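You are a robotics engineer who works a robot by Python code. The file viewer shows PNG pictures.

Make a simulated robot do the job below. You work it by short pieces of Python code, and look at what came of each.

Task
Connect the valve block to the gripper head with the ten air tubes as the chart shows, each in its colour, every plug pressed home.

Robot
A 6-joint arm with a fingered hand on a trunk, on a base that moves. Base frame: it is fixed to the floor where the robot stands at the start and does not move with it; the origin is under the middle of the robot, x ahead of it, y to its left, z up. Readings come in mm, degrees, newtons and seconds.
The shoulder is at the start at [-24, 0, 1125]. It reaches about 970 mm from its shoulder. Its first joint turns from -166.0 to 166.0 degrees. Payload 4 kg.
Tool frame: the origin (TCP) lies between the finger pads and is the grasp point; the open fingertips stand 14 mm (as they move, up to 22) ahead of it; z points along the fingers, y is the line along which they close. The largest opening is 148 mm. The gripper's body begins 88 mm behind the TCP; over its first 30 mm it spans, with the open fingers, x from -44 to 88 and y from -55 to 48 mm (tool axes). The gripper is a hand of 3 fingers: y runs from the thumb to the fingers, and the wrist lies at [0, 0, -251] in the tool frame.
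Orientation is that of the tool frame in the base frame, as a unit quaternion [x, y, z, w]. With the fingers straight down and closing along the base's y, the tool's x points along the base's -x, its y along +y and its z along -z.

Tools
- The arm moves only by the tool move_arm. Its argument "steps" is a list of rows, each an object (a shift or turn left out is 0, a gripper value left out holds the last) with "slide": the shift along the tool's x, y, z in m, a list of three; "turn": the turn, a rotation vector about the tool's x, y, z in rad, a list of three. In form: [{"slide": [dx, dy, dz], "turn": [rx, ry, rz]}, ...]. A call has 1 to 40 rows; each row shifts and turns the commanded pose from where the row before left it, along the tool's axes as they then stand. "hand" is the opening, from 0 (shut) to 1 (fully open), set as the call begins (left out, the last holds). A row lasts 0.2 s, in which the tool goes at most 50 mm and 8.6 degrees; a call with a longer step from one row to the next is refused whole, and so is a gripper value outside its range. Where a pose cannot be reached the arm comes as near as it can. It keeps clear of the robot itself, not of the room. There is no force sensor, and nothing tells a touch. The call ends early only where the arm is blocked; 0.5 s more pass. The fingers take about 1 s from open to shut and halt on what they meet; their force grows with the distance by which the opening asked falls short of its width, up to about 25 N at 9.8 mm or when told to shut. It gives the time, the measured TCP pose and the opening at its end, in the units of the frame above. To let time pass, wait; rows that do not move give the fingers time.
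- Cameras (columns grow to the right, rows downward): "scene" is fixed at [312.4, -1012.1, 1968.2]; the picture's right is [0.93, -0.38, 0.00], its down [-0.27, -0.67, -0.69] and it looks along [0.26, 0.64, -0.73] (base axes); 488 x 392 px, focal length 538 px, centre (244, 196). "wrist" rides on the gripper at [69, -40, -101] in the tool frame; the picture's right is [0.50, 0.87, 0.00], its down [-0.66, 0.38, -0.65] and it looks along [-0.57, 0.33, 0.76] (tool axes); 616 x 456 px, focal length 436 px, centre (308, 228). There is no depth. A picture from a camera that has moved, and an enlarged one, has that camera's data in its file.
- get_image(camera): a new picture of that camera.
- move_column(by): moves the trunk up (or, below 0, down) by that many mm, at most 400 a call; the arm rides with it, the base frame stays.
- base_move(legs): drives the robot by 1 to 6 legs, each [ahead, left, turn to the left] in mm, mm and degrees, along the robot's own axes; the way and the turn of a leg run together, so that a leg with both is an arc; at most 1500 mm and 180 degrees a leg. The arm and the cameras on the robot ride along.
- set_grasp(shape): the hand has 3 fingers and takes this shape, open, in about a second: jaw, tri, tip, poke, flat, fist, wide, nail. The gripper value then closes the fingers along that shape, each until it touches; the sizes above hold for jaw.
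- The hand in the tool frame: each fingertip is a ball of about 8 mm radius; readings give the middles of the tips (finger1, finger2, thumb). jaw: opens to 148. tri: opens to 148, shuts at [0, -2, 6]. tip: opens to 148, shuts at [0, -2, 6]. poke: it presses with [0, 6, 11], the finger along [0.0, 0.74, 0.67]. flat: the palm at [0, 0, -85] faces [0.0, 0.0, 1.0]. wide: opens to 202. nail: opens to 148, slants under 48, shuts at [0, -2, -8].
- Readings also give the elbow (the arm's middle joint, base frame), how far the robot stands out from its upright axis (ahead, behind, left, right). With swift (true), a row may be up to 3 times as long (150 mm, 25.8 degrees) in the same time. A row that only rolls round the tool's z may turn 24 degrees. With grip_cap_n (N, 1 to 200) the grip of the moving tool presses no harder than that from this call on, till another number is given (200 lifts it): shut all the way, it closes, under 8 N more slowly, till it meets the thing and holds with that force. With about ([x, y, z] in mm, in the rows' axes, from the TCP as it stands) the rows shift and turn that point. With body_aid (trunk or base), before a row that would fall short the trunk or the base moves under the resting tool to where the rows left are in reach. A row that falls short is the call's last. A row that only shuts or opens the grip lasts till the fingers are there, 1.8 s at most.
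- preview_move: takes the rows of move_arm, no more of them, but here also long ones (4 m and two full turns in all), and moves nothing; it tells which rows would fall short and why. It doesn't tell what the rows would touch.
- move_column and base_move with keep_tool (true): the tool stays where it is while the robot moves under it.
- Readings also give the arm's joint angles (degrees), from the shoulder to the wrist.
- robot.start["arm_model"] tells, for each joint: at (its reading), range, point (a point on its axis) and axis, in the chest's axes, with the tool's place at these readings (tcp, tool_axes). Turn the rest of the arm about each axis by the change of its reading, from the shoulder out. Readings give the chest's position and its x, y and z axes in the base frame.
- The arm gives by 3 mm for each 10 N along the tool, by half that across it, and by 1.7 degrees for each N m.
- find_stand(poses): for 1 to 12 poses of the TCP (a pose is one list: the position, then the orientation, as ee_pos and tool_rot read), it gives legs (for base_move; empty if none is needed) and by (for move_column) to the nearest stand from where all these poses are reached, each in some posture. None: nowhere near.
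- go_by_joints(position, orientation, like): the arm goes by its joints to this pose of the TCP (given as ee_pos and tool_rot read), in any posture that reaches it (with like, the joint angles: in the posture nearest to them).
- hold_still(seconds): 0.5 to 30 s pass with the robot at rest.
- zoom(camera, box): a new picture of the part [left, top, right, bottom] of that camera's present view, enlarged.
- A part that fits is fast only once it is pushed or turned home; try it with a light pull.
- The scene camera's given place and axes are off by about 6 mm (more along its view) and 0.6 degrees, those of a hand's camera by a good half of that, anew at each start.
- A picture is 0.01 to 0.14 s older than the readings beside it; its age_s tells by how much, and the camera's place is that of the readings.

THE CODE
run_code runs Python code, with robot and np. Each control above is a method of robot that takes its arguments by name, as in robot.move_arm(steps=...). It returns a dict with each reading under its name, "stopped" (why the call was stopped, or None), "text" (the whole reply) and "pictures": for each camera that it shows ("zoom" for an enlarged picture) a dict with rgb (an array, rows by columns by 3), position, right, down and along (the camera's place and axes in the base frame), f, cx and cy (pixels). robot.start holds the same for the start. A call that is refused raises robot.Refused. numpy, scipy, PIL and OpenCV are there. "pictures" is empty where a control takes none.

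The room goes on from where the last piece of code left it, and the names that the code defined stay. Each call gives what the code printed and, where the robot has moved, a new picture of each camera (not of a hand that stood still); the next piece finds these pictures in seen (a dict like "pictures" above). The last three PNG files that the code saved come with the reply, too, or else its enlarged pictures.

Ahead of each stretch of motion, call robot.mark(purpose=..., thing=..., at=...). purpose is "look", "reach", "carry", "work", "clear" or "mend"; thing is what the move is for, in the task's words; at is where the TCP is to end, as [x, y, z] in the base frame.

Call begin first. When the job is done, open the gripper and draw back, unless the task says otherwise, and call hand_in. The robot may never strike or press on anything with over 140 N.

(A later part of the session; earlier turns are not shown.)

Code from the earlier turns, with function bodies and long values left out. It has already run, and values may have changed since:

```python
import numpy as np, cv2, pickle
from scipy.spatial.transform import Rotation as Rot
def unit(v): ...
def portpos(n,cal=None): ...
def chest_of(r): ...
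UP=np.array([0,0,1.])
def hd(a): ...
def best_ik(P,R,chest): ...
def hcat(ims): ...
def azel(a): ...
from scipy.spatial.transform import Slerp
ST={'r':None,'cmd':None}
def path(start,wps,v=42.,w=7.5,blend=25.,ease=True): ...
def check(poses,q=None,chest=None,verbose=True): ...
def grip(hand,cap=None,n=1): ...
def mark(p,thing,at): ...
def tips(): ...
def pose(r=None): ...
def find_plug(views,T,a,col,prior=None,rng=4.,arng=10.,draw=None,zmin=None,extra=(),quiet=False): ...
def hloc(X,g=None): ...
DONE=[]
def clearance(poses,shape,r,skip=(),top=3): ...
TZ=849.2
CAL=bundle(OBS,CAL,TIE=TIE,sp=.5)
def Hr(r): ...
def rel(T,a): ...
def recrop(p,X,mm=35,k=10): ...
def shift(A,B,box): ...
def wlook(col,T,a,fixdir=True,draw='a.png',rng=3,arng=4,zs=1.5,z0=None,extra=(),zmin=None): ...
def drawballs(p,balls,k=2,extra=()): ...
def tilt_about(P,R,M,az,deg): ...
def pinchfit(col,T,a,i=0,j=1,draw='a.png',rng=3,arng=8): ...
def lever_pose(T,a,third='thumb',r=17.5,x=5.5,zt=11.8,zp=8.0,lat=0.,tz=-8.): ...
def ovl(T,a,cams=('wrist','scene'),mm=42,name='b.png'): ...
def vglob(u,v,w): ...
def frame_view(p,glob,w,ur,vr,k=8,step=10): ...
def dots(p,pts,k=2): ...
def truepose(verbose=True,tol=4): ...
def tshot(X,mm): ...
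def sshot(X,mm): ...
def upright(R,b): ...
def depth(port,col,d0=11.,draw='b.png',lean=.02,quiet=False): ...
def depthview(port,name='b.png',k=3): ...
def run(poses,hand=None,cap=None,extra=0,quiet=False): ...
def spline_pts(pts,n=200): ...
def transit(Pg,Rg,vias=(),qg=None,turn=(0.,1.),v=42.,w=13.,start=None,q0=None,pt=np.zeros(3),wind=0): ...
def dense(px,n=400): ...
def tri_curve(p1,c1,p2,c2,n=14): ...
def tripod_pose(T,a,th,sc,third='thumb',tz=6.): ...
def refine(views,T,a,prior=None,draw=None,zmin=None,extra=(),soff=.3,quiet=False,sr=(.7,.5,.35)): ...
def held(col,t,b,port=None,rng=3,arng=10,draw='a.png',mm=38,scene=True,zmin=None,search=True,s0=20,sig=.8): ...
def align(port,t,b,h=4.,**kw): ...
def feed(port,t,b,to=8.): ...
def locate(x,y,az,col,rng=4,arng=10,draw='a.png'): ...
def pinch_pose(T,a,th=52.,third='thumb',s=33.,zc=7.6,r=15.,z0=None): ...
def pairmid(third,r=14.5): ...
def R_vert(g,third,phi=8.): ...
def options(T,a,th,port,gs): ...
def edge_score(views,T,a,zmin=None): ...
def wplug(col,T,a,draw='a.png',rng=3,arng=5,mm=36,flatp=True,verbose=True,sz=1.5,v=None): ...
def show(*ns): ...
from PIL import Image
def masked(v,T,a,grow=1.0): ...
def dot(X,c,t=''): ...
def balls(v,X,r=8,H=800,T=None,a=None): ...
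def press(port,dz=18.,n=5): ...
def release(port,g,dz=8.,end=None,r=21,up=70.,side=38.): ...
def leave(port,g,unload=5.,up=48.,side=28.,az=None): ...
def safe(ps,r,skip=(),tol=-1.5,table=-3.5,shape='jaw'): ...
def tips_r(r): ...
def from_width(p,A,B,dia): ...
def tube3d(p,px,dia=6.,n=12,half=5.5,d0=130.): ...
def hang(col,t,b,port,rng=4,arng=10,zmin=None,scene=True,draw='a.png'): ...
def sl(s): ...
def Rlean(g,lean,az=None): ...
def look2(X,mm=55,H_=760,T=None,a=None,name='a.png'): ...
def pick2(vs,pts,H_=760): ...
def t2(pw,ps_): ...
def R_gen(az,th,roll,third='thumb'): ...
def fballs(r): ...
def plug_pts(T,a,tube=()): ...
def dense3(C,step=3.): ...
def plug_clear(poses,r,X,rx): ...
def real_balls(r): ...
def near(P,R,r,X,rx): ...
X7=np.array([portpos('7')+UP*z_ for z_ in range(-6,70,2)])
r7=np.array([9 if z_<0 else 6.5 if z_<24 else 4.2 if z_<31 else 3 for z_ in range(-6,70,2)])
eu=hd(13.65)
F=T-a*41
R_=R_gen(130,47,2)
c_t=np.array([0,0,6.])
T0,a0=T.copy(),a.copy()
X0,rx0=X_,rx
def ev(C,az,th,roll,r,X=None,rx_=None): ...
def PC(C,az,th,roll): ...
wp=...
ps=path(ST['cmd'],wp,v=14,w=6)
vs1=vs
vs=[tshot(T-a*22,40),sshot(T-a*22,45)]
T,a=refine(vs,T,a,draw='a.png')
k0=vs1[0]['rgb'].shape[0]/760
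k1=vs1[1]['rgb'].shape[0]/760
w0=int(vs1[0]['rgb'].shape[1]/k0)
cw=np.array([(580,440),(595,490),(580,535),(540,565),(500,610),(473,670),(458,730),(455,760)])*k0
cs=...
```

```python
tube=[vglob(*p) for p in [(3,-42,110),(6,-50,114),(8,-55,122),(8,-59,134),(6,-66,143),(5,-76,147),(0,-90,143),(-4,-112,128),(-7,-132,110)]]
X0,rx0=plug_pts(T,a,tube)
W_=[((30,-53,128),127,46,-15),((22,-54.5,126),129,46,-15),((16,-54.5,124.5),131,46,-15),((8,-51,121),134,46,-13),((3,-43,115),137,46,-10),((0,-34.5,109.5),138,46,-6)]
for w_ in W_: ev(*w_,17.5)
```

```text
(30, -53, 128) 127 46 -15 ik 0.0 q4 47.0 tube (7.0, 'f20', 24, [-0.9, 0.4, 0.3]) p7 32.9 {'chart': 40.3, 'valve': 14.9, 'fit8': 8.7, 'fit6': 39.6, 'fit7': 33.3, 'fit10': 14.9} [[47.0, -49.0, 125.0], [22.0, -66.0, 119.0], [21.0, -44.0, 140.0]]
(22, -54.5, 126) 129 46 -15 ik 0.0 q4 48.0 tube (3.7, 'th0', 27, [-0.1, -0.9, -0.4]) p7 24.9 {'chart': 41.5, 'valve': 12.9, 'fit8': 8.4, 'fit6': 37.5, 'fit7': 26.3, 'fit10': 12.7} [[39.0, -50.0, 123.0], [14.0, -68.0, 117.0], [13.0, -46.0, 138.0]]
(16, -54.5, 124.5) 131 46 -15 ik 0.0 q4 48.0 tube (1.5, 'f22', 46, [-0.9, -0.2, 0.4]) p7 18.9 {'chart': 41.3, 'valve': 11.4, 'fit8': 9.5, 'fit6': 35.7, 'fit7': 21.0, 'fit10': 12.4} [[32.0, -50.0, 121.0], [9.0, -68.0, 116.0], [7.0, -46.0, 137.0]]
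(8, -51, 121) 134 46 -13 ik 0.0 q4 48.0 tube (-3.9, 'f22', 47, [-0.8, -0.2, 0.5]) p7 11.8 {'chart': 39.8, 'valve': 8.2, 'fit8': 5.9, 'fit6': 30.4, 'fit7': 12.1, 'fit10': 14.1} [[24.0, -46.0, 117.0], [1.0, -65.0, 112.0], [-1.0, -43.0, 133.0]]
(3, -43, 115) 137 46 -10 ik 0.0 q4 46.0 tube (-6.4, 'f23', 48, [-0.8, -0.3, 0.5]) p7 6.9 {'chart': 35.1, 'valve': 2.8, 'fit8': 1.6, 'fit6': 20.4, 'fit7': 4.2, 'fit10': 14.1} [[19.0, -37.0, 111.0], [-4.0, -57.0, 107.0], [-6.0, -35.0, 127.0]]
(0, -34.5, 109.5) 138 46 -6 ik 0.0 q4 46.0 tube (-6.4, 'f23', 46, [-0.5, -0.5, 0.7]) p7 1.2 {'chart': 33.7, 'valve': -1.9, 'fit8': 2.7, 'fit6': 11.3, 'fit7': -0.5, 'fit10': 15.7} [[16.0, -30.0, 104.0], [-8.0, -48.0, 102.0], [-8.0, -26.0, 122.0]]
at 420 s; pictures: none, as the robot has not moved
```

```python
ST['cmd']=pose()
wp=[PC(*w_) for w_ in W_[:4]]+[PC((2.5,-41,114),137,46,-9)]
ps=path(ST['cmd'],wp,v=8,w=5); check(ps); print(clearance(ps,'jaw',17))
mark('reach','blue plug of tube 5-K',ps[-1][0]); run(ps,hand=Hr(18.5),extra=1)
vs=look2(T-a*40+UP*5,55,T=T,a=a); print(hloc(tips(),CAL['V']))
```

```text
rows 8 ik err 0.05 end [-2. 59.  0. 46. 38. 94. 43.] min [-2. 57.  0. 45. 38. 90. 40.] max [ 0. 59.  0. 48. 41. 94. 45.] step 1.0
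[('fit8', (1.7, 'f10', 6)), ('valve', (2.2, 'f20', 7)), ('fit7', (3.4, 'f20', 7))]
t 421.9 P [754.47  24.41 966.98] dP [-2.22 -0.36 -0.39] dR [ 0.22  0.11 -0.22] w 21.2 tips [[15.8, 10.0, 6.0], [-16.1, 9.2, 6.6], [0.6, -17.9, 5.9]] q [-2. 59.  0. 46. 38. 94. 43.]
[[ 17.83 -34.72 108.55]
 [ -7.33 -54.04 105.05]
 [ -7.9  -30.77 126.77]]
at 422 s; pictures: scene, wrist, a.png
```

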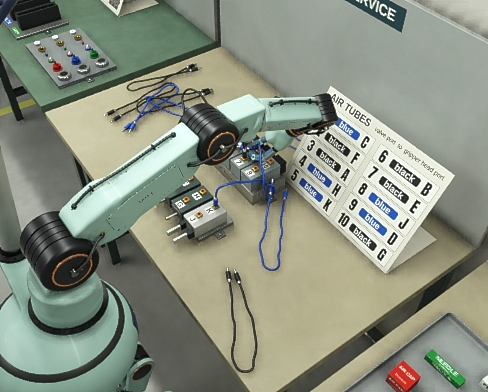

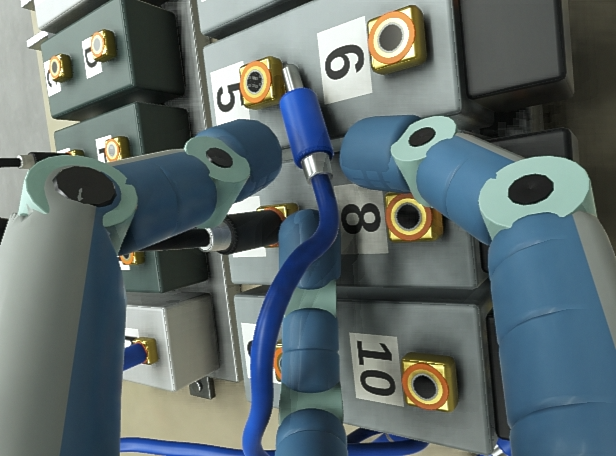

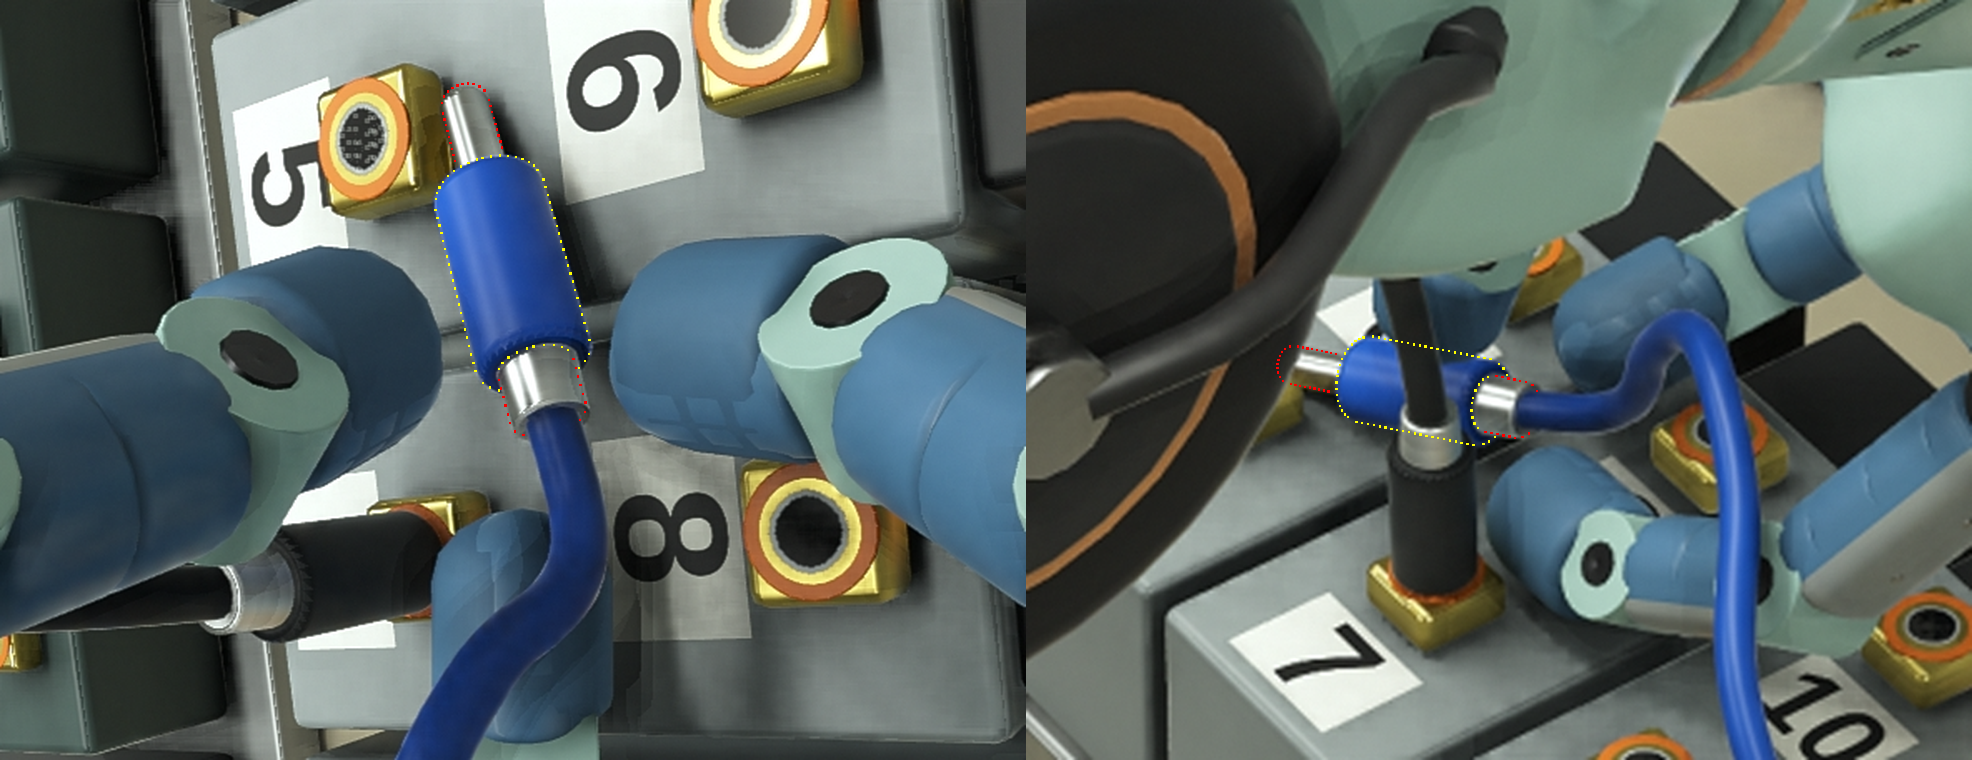

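```python
ST['cmd']=pose(); Fc=hloc(T-a*40.5,CAL['V']); print(Fc)
ps=[PC((1,-37,111.5),137,47,-7),PC((Fc[0]+.5,Fc[1],108.7),137,48,-5)]
print(clearance(ps[-1:],'jaw',15.5))
mark('reach','blue plug of tube 5-K',ps[-1][0]); run(ps,hand=Hr(15.5),extra=1)
truepose(); print(hloc(tips(),CAL['V'])); rel(T,a)
vs=look2(T-a*35,40,T=T,a=a)
```

```text
[ -0.86 -33.43 106.56]
[('valve', (-1.9, 'f20', 0)), ('fit7', (-0.7, 'f20', 0)), ('plug7', (1.3, 'f20', 0))]
t 423.1 P [754.63  30.55 963.4 ] dP [ 2.4  -0.81  1.48] dR [-0.18 -0.05  0.19] w 14.7 tips [[9.9, 4.7, 3.5], [-9.4, 4.5, 3.2], [0.1, -10.2, 3.9]] q [-2. 61.  0. 44. 39. 96. 48.]
ports ['6', '5', '8', '10'] shift [-1.29  1.17 -0.36] rot [ 0.02  0.02 -0.08] res 0.04
[[ 11.88 -31.5  108.64]
 [ -3.5  -43.12 107.77]
 [ -2.67 -29.51 118.76]]
f1: s 43.6 lat -12.6 up 1.3 z 108.6 | f2: s 48.7 lat 5.8 up -1.1 z 107.8 | th: s 39.7 lat 0.3 up 12.9 z 118.8 r [11.  10.4 10.2] tz [3.5 3.2 3.9]
at 424 s; pictures: scene, wrist, a.png
```

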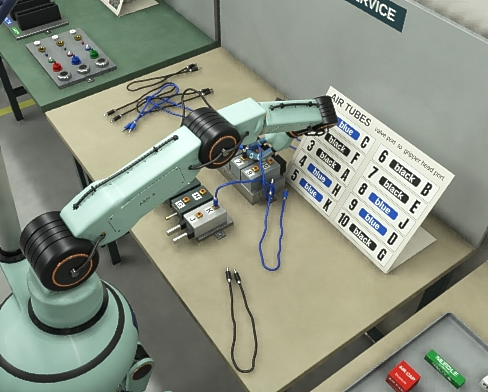

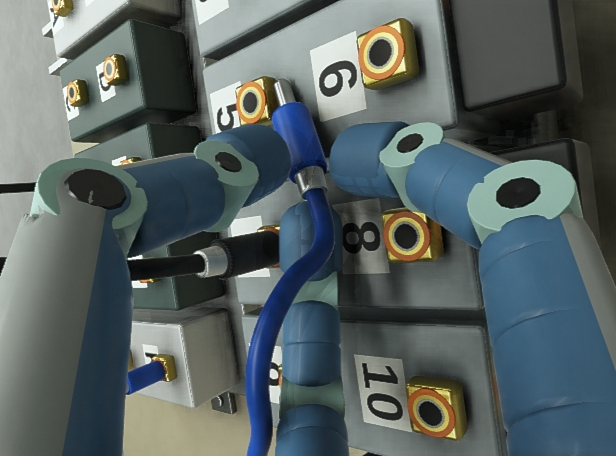

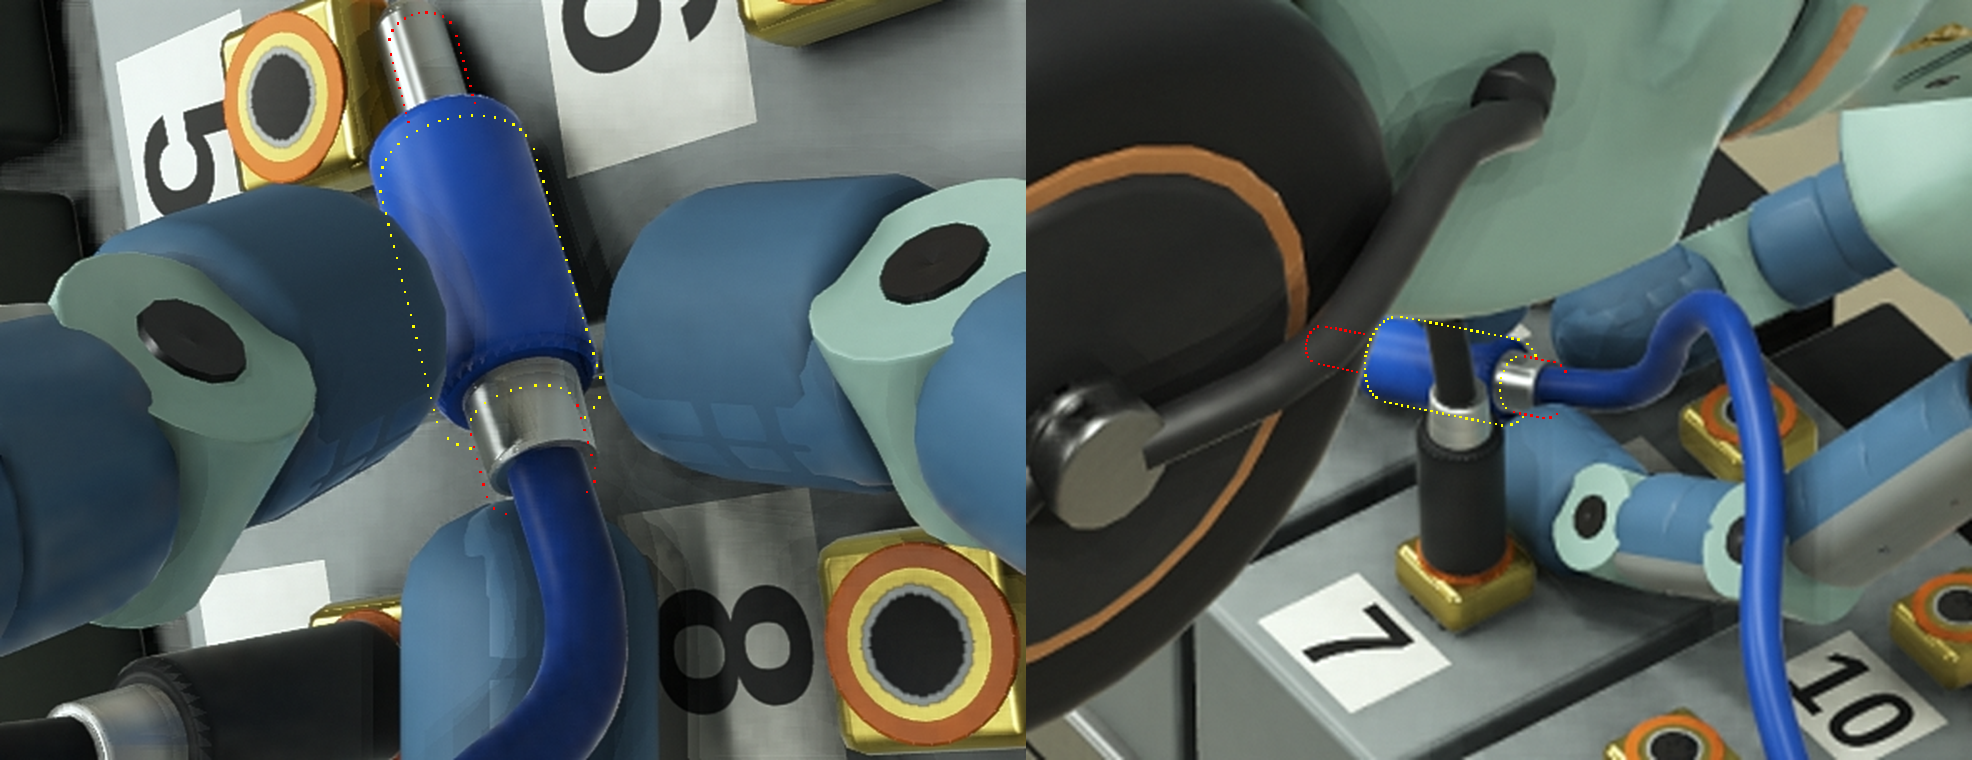

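```python
grip(0,cap=14,n=3)
truepose(); P,R=pose(); t,b=R.T@(T+UP*1-P),R.T@unit(a-UP*.06)
t,b=held('blue',t,b,rng=3,arng=12)
```

```text
t 425.3 P [754.72  30.48 963.4 ] dP [ 2.49 -0.89  1.48] dR [-0.16 -0.05  0.2 ] w 2.5 tips [[12.5, 6.3, 6.1], [-5.3, 1.9, 6.0], [0.5, -8.2, 4.8]] q [-2. 61.  0. 44. 39. 96. 48.]
ports ['6', '5', '8', '10'] shift [-1.25  1.09 -0.31] rot [ 0.02  0.03 -0.08] res 0.04
ports ['6', '5', '8', '10'] shift [-1.26  1.09 -0.31] rot [ 0.02  0.03 -0.08] res 0.04
refined [729.82  77.61 945.47] (121.5, -17.9) n 151 inl 115 med 0.037 off [1.09 0.43] sd [0.27 0.07 0.34]
held: tip [ 19.31 -17.97  47.89] dir [ 0.29 -0.36  0.89] phi 27.6 finger s [47.79 51.44 47.16] dist [ 9.89 10.46  9.06]
at 426 s; pictures: scene, wrist, a.png
```

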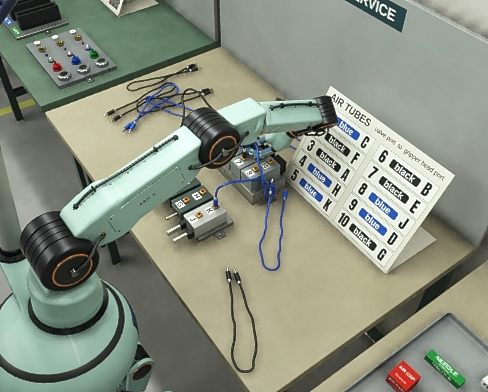

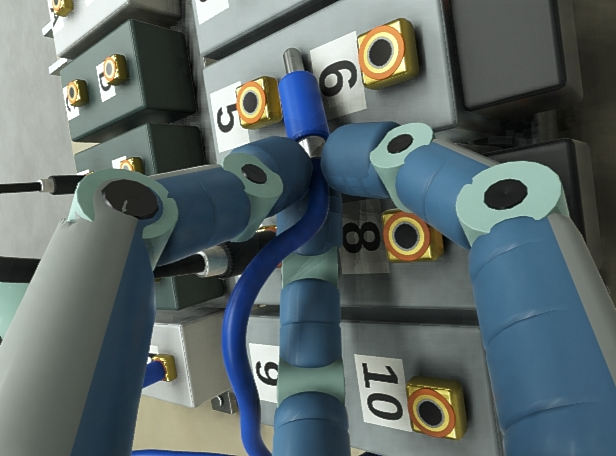

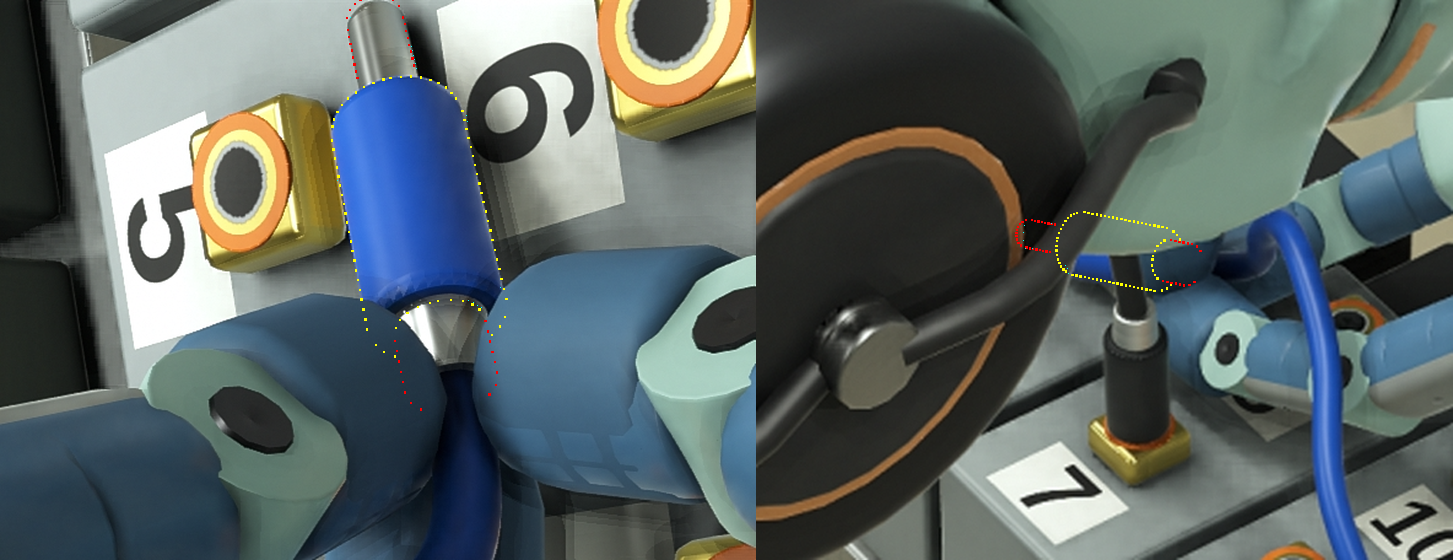

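```python
P,R=pose(); ST['cmd']=(P,R)
Rg,_=R_vert(0,'thumb',1e-3); b=unit(np.array([.16,-.1,1])); t=np.array([3,0,6.])+b*48; Rg=upright(Rg,b)
Pg=portpos('5')+UP*16-Rg@t
ps=transit(Pg,Rg,[P+UP*22+hd(13.65)*3,P+UP*48+(Pg-P)*[.25,.25,0]],turn=(.15,1.),v=12,w=9)
print(clearance(ps,'jaw',10)); print([round(float((p_+r_@t)[2]-TZ-93.3)) for p_,r_ in ps])
mark('carry','blue plug of tube 5-K',Pg); run(ps,extra=1)
t,b=held('blue',t,b,port='5',rng=5,arng=16)
```

```text
transit rows 13 roll -37.0 end [-27.  35.   0.  74. -15.  67.  46.] min [-27.  35.   0.  44. -15.  67.  40.] max [-2. 61.  0. 74. 39. 96. 48.] step 7.0
[('valve', (3.2, 'f20', 0)), ('fit8', (3.9, 'f10', 0)), ('fit7', (4.4, 'f20', 0))]
[-9, -5, 2, 7, 11, 14, 18, 20, 21, 22, 23, 24, 24]
t 428.5 P [ 716.68   58.11 1022.64] dP [ 1.13 -0.71  1.83] dR [0.16 0.13 0.19] w 2.0 tips [[12.5, 6.3, 6.1], [-5.3, 1.9, 6.0], [0.5, -8.2, 4.8]] q [-27.  35.   0.  73. -15.  67.  46.]
ports ['6'] shift [-0.22 -0.24 -0.03] rot [-0.01  0.01 -0.01] res 0.01
refined [703.49  75.76 970.24] (134.7, -67.1) n 238 inl 179 med 0.081 off [ 0.37 -0.14] sd [0.07 0.11 0.19]
held: tip [ 25.72 -17.74  47.48] dir [ 0.42 -0.36  0.84] phi 33.3 finger s [48.71 54.61 49.59] dist [9.65 9.33 9.51]
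tip - port [-12.67  14.93  19.8 ] lean [-15.7   15.89]
at 429 s; pictures: scene, wrist, a.png
```

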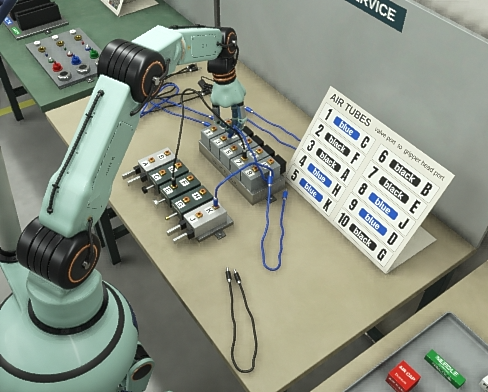

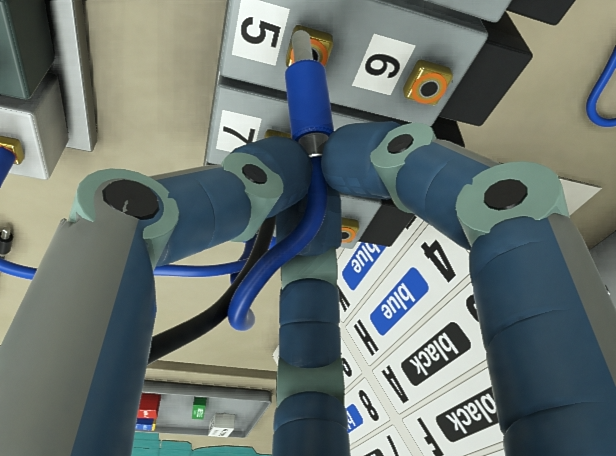

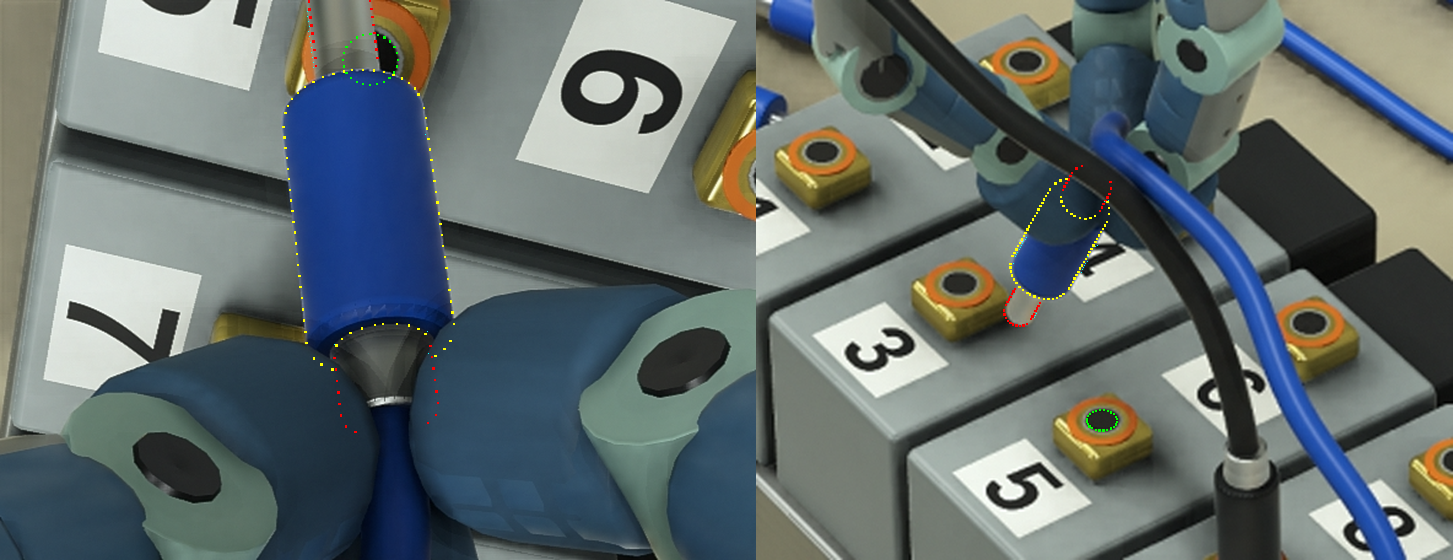

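```python
mark('carry','blue plug of tube 5-K',portpos('5')+UP*55)
align('5',t,b,h=5.)
t,b=held('blue',t,b,port='5',rng=2.5,arng=6)
```

```text
transit rows 6 roll 1.0 end [-36.  38.   0.  78. -40.  69.  67.] min [-36.  35.   0.  73. -40.  67.  46.] max [-27.  38.   0.  78. -15.  69.  67.] step 5.0
t 430.1 P [ 715.93   59.48 1008.84] dP [ 2.36  0.78 -3.34] dR [-0.22 -0.36 -0.21] w 1.9 tips [[12.5, 6.3, 6.1], [-5.3, 1.9, 6.0], [0.5, -8.2, 4.8]] q [-36.  39.   0.  77. -40.  70.  68.]
ports ['6'] shift [-0.62 -0.9   0.08] rot [-0.02  0.01 -0.03] res 0.02
refined [719.05  59.58 953.02] (-53.3, -86.9) n 246 inl 163 med 0.072 off [-0.57 -0.37] sd [0.11 0.16 0.14]
held: tip [ 24.64 -16.78  47.45] dir [ 0.38 -0.34  0.86] phi 30.6 finger s [47.99 53.39 48.82] dist [ 9.3  10.6   9.59]
tip - port [ 2.88 -1.25  2.58] lean [ 1.85 -2.48]
at 430 s; pictures: scene, wrist, a.png
```

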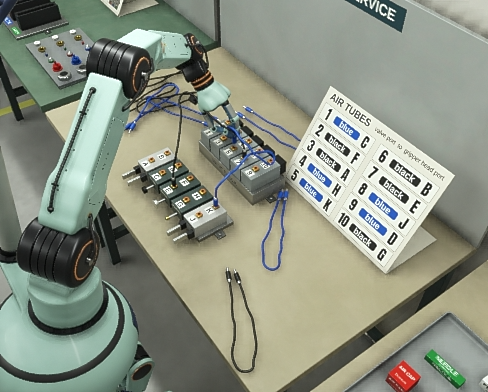

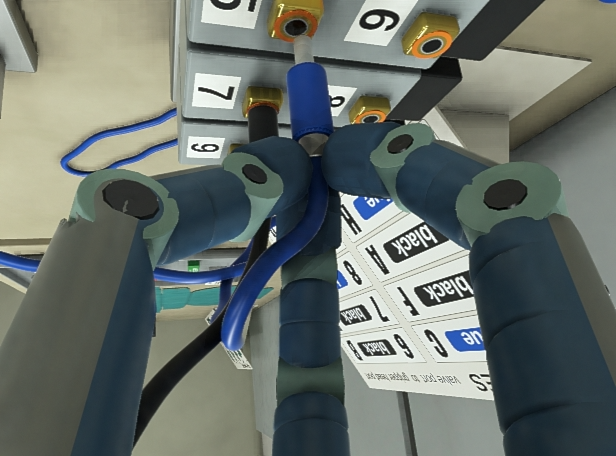

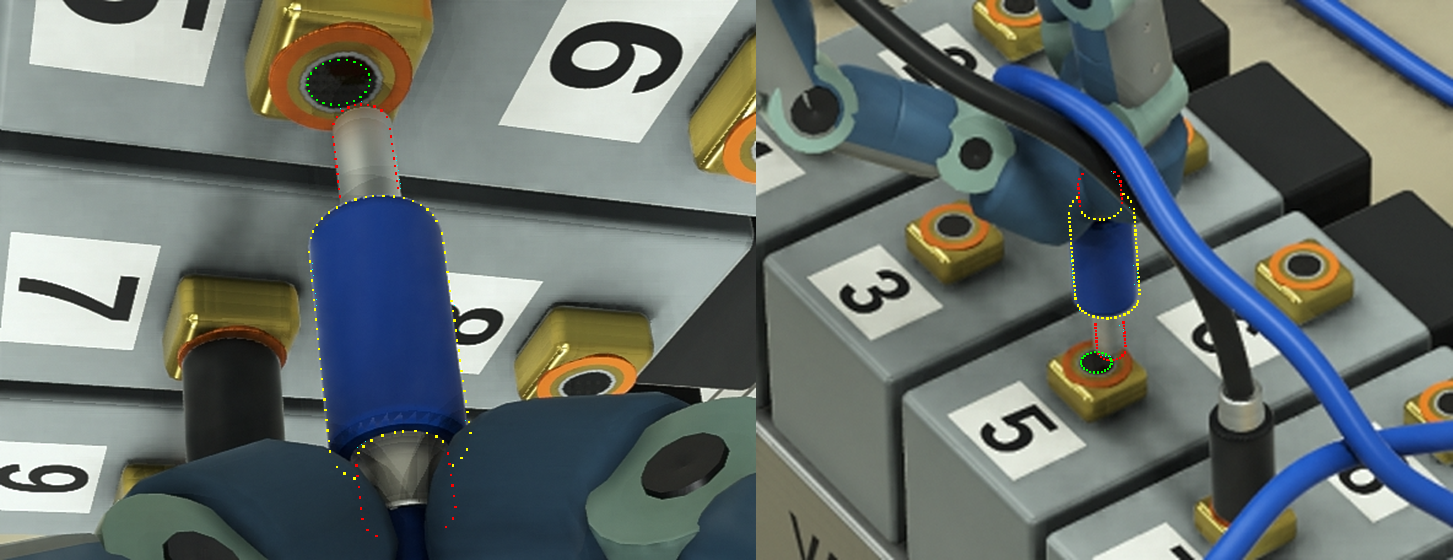

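```python
P,R=pose(); ST['cmd']=(P,R); d=portpos('5')+UP*2.5-(P+R@t)
run([(P+d,R)],extra=1)
t,b=held('blue',t,b,port='5',rng=1.5,arng=3,search=False)
```

```text
t 430.8 P [ 710.86   60.62 1008.26] dP [-1.57  0.79 -0.58] dR [-0.02  0.04  0.01] w 1.9 tips [[12.5, 6.3, 6.1], [-5.3, 1.9, 6.0], [0.5, -8.2, 4.8]] q [-36.  38.   0.  78. -40.  70.  68.]
ports ['6'] shift [ 0.01 -0.99  0.93] rot [-0.04 -0.02 -0.02] res 0.03
refined [714.85  60.24 953.1 ] (-50.3, -86.7) n 244 inl 175 med 0.072 off [-0.29 -0.25] sd [0.11 0.16 0.13]
held: tip [ 24.45 -16.62  47.84] dir [ 0.38 -0.33  0.86] phi 30.4 finger s [48.17 53.6  49.07] dist [ 9.49 10.27  9.44]
tip - port [-1.31 -0.6   2.67] lean [ 2.1  -2.53]
at 431 s; pictures: scene, wrist, a.png
```

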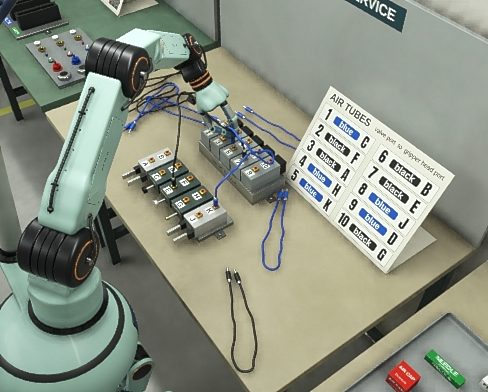

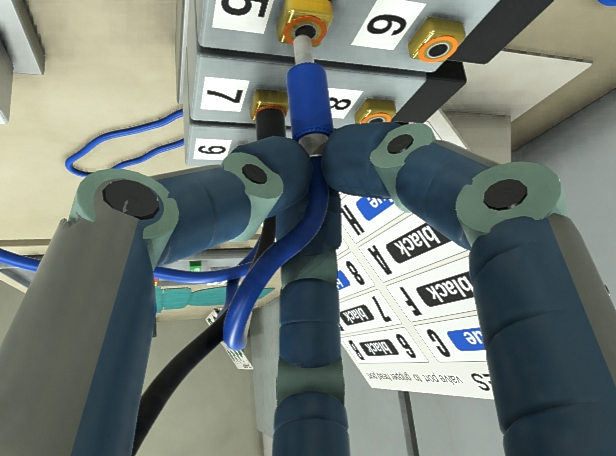

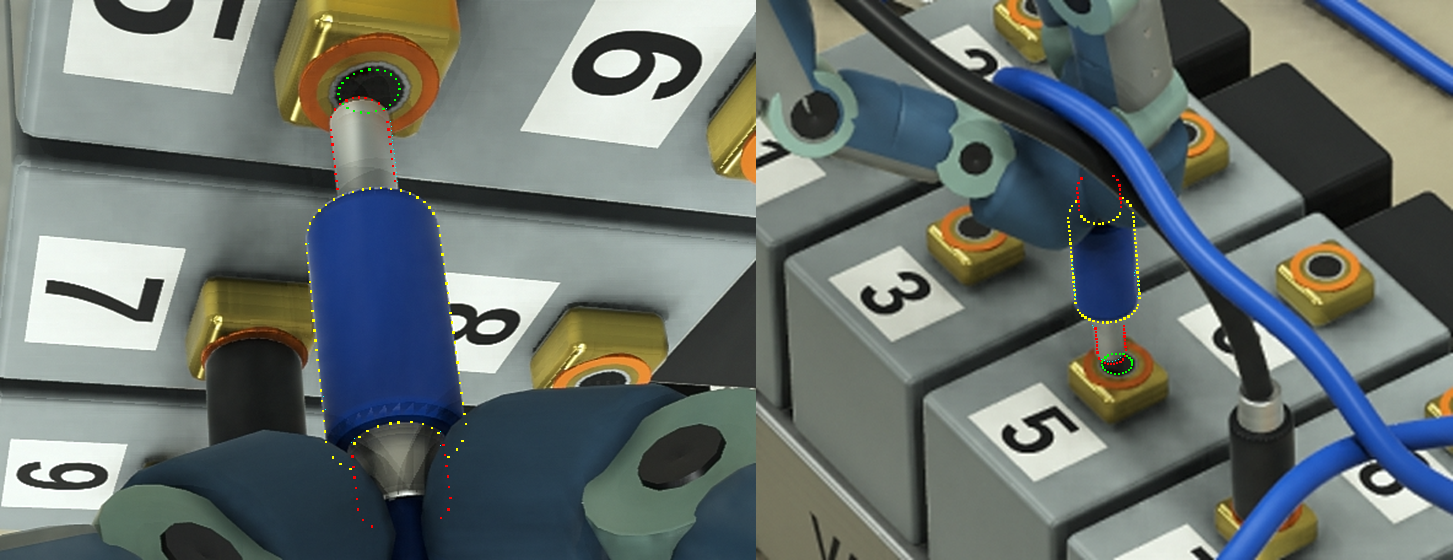

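```python
P,R=pose(); ST['cmd']=(P,R); q=portpos('5')
run([(P+np.array([.5,.4,-2.]),R),(P+np.array([.6,.5,-5.]),R),(P+np.array([.8,.3,-9.]),R)],extra=1)
t,b=held('blue',t,b,port='5',rng=2,arng=6,zmin=q[2]+1)
```

```text
t 431.8 P [ 710.35   61.99 1001.61] dP [-1.32  2.06  1.41] dR [-0.05  0.03 -0.04] w 1.9 tips [[12.5, 6.3, 6.1], [-5.3, 1.9, 6.0], [0.5, -8.2, 4.8]] q [-36.  39.   0.  78. -41.  69.  69.]
ports ['6'] shift [ 0.05 -0.95  1.04] rot [-0.04 -0.03 -0.02] res 0.03
refined [716.03  60.53 946.25] (-37.9, -86.2) n 191 inl 149 med 0.064 off [ 0.04 -0.26] sd [0.12 0.16 0.14]
held: tip [ 23.79 -15.27  49.12] dir [ 0.39 -0.32  0.87] phi 30.1 finger s [48.45 54.05 49.64] dist [9.82 8.89 9.64]
tip - port [-0.14 -0.31 -4.19] lean [ 2.97 -2.31]
at 432 s; pictures: scene, wrist, a.png
```

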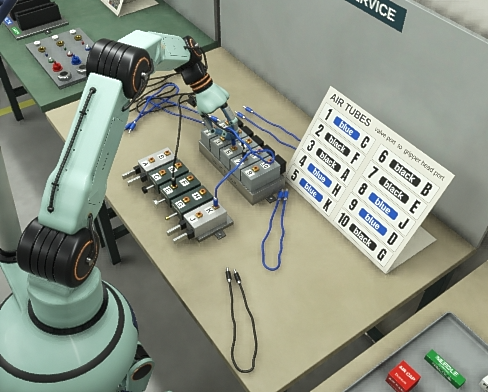

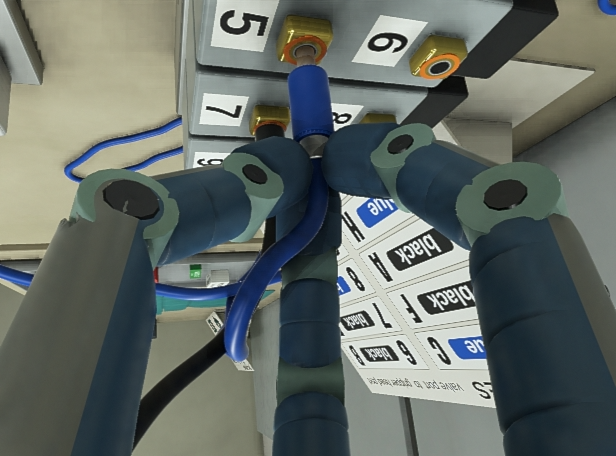

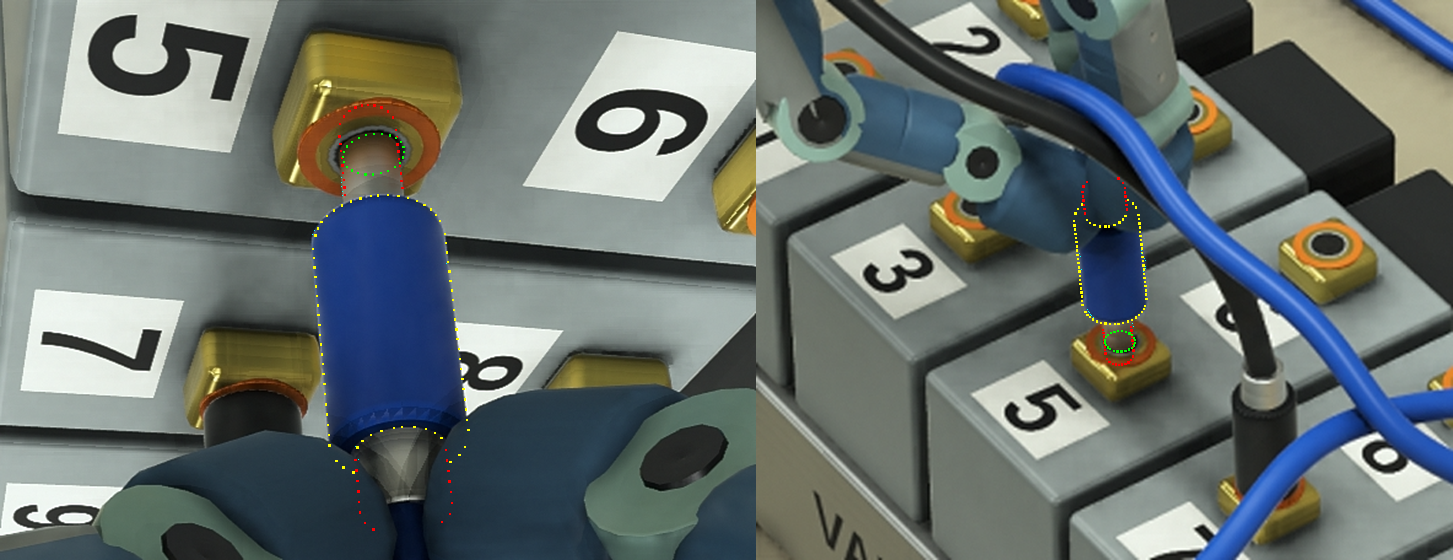

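```python
P,R=pose(); ST['cmd']=(P,R); m=t-b*47.5
b2=unit(np.array([.39,-.32,0])/np.hypot(.39,.32)*np.tan(np.radians(12))+[0,0,1]); R2=upright(R,b2); sl_=Slerp([0,1],Rot.from_matrix([R,R2]))
M0=P+R@m; M1=q+UP*(47.5-7.5); print(M0-q)
ps=[(M0+(M1-M0)*min(1,u*1.5)-sl_(u).as_matrix()@m,sl_(u).as_matrix()) for u in (.1,.3,.55,.8,1.)]
print(clearance(ps,'jaw',10))
mark('work','blue plug in port 5',ps[-1][0]); run(ps,extra=1)
P,R=truepose(); t,b=R.T@(q-UP*6-P),R.T@(-UP)
t,b=held('blue',t,b,port='5',rng=2,arng=8,zmin=q[2]+1)
```

```text
[-2.6   1.61 43.21]
[('plug7', (22.1, 'f20', 4)), ('fit5', (31.7, 'th0', 3)), ('valve', (39.3, 'th0', 3))]
t 433.3 P [717.76  57.3  998.52] dP [ 2.53  0.45 -0.64] dR [0.01 0.09 0.16] w 1.9 tips [[10.1, 6.6, 6.4], [-5.7, 2.8, 6.9], [0.5, -8.2, 4.8]] q [-27.  36.   0.  77. -18.  62.  49.]
ports ['6'] shift [-1.2  -1.44 -0.16] rot [-0.03  0.03 -0.04] res 0.04
ports ['6'] shift [-1.2  -1.43 -0.16] rot [-0.03  0.04 -0.04] res 0.04
refined [716.13  60.55 943.07] (173.2, -88.7) n 145 inl 135 med 0.04 off [ 0.02 -0.2 ] sd [0.09 0.15 0.23]
held: tip [13.52 -7.58 53.29] dir [ 0.16 -0.15  0.97] phi 12.9 finger s [48.42 49.93 49.3 ] dist [ 8.17 11.63  9.52]
tip - port [-0.03 -0.29 -7.37] lean [-1.29  0.15]
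at 434 s; pictures: scene, wrist, a.png
```

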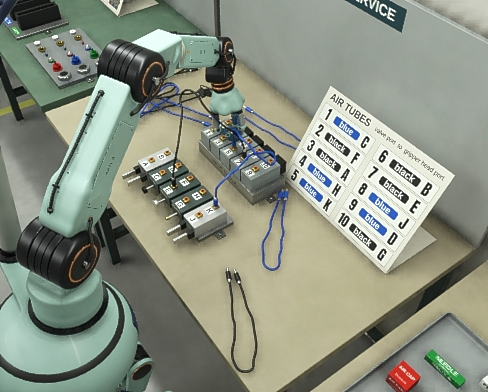

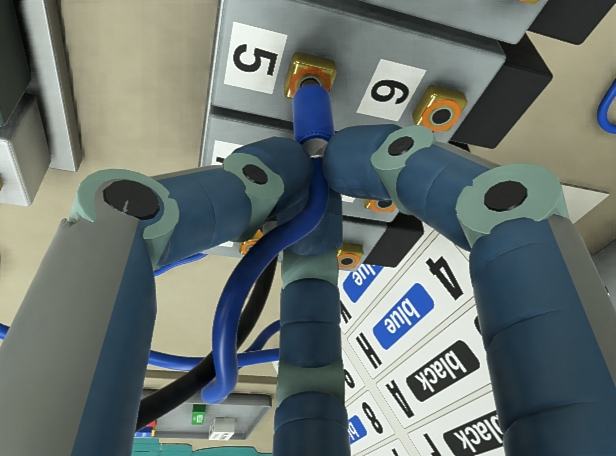

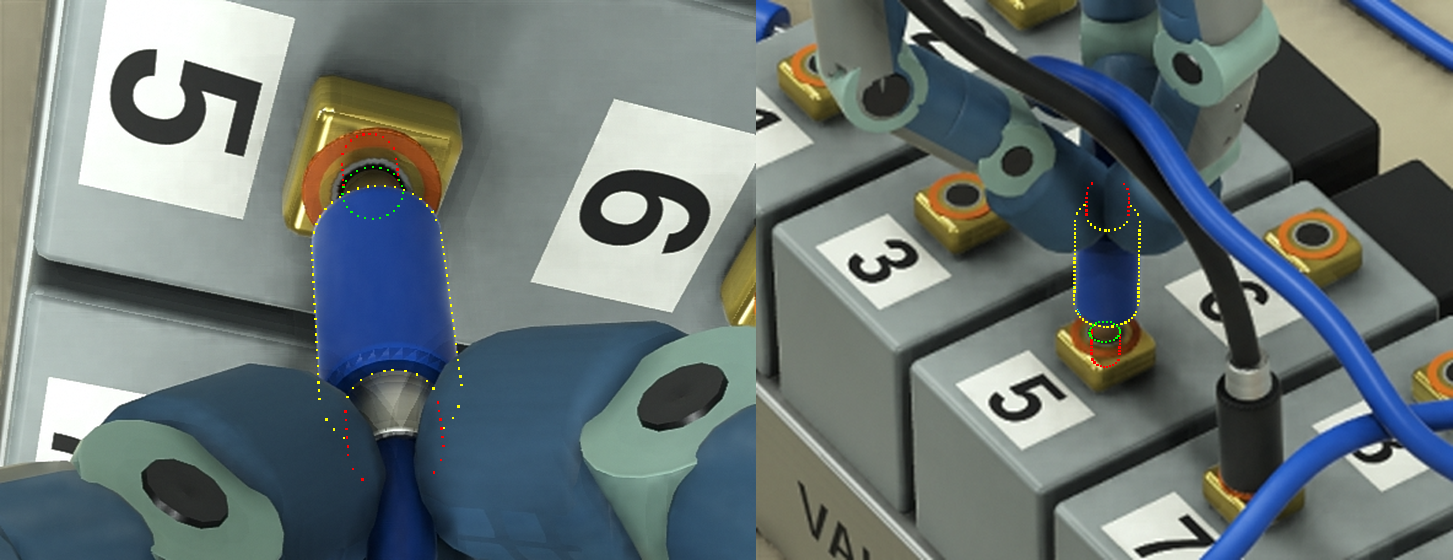

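```python
mark('work','blue plug in port 5',ST['cmd'][0]-UP*18)
press('5'); 
truepose(); print(tips()-q); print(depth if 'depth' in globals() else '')
show('depth')
```

```text
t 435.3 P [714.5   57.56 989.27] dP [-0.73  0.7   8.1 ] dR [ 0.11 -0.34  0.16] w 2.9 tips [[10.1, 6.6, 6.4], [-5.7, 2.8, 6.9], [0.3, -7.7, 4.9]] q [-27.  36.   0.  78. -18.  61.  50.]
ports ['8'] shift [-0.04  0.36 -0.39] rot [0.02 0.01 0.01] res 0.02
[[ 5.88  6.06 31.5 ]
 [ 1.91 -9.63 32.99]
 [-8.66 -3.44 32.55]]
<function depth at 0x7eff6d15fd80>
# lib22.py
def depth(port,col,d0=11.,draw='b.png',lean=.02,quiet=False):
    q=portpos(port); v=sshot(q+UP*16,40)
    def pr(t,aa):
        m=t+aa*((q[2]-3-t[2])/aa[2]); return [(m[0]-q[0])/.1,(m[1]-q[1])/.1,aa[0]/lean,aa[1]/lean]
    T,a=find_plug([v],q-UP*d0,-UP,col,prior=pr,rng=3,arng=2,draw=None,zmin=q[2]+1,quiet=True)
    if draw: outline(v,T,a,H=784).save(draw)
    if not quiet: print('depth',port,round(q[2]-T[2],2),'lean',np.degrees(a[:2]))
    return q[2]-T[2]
at 435 s; pictures: scene, wrist, b.png
```

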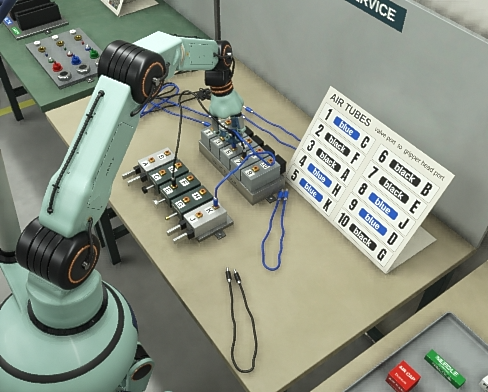

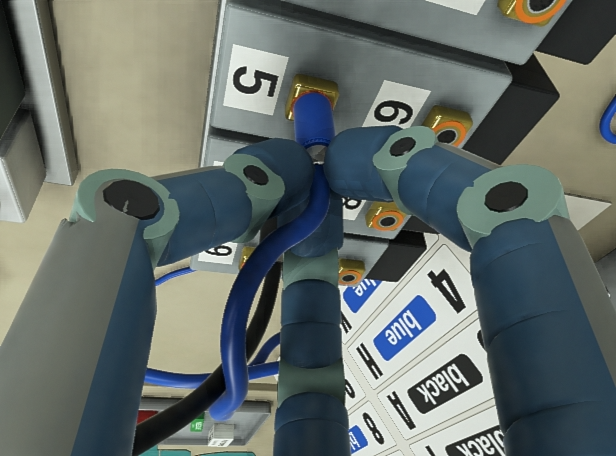

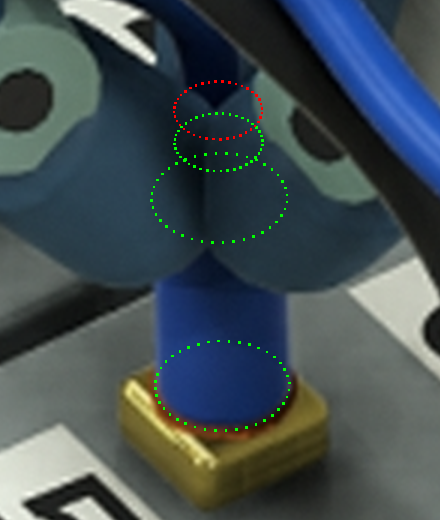

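```python
Pc,Rc=ST['cmd']; run([(Pc-UP*3,Rc)],extra=1); im1=depthview('5',name=None)
Pz=Pc.copy()
run([(Pz+UP*3,Rc),(Pz+UP*8,Rc),(Pz+UP*12.5,Rc)],extra=1); im2=depthview('5',name=None); truepose(); print(tips()-q)
hcat([im1,im2]).save('b.png')
```

```text
t 436.2 P [715.48  57.8  987.03] dP [0.24 0.94 8.87] dR [ 0.22 -0.37  0.26] w 4.1 tips [[10.9, 6.7, 5.2], [-5.0, 3.0, 6.1], [0.1, -7.3, 3.4]] q [-27.  36.   0.  78. -18.  60.  50.]
t 437.4 P [718.14  56.62 991.53] dP [ 2.9  -0.24 -2.13] dR [-0.03  0.14  0.11] w 2.9 tips [[10.9, 6.0, 6.5], [-4.7, 1.9, 6.1], [0.3, -8.5, 5.4]] q [-27.  36.   0.  77. -18.  62.  49.]
ports ['8'] shift [-1.27 -0.27 -0.81] rot [ 0.01  0.05 -0.04] res 0.04
[[  7.67   5.23  32.95]
 [  3.28 -10.11  35.32]
 [ -7.04  -5.09  33.86]]
at 437 s; pictures: scene, wrist, b.png
```

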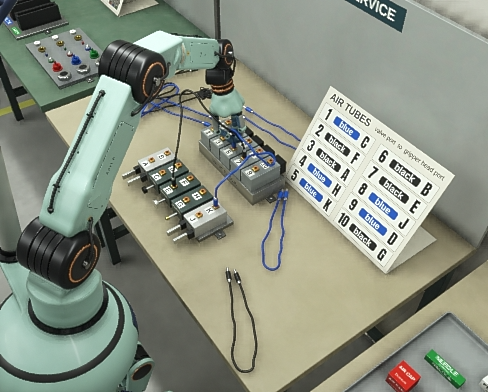

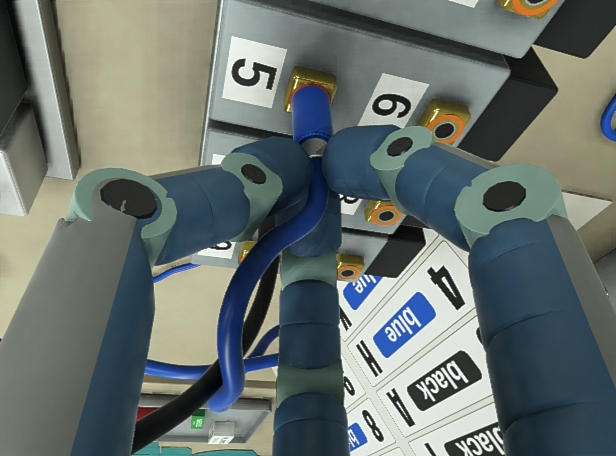

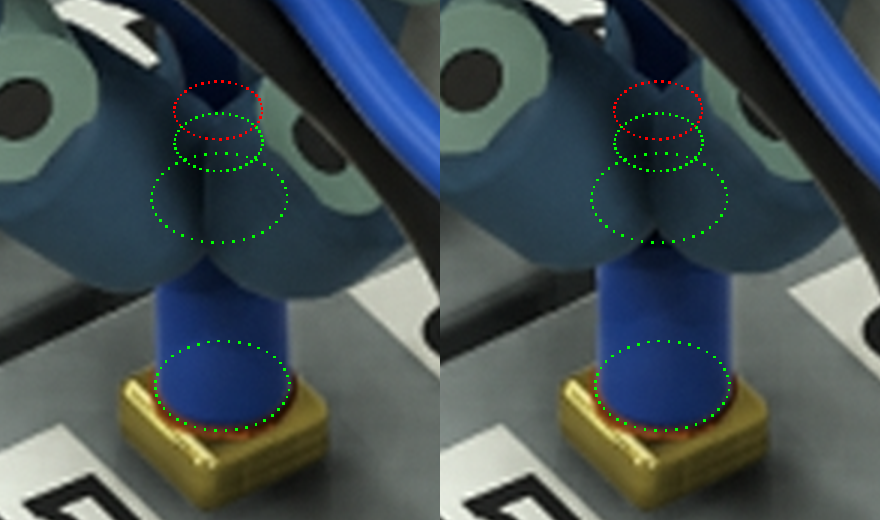

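```python
Pc,Rc=ST['cmd']; run([(Pc-UP*5+[-1,0,0],Rc),(Pc-UP*10+[-1,0,0],Rc),(Pc-UP*14.5+[-1,0,0],Rc)],extra=1); im1=depthview('5',name=None)
aze=azel(Rc@hd(30))[0]; print(aze)
ps=leave('5',0,unload=8.,up=55.,side=34.,az=aze); DONE.append('5') if '5' not in DONE else None
print(clearance(ps[2:],'jaw',21))
mark('clear','blue plug in port 5',ps[-1][0]); run(ps,hand=Hr(21),cap=200,extra=1)
im2=depthview('5',name=None); im3=depthview('K',name=None); im4=depthview('7',name=None); hcat([im1,im2,im3,im4]).save('b.png')
v=sshot(np.array([720,-130,900.]),300); Image.fromarray(v['rgb']).resize((1245,1000),Image.LANCZOS).save('c.png')
```

```text
t 438.7 P [715.37  57.56 988.65] dP [1.14 0.7  9.48] dR [ 0.27 -0.36  0.13] w 3.6 tips [[10.8, 6.5, 6.0], [-5.2, 3.2, 5.9], [0.0, -6.9, 4.7]] q [-27.  36.   0.  78. -18.  60.  50.]
59.1
[('plug5', (7.8, 'th0', 0)), ('plug7', (17.3, 'f20', 0)), ('fit5', (32.7, 'th0', 0))]
t 440.2 P [ 734.82   87.23 1039.58] dP [ 3.13  1.2  -2.59] dR [-0.01  0.06  0.09] w 26.9 tips [[18.1, 10.7, 6.3], [-18.0, 10.8, 6.6], [-0.7, -20.8, 6.2]] q [-28.  39.   0.  63. -16.  72.  47.]
at 440 s; pictures: scene, wrist, b.png, c.png
```

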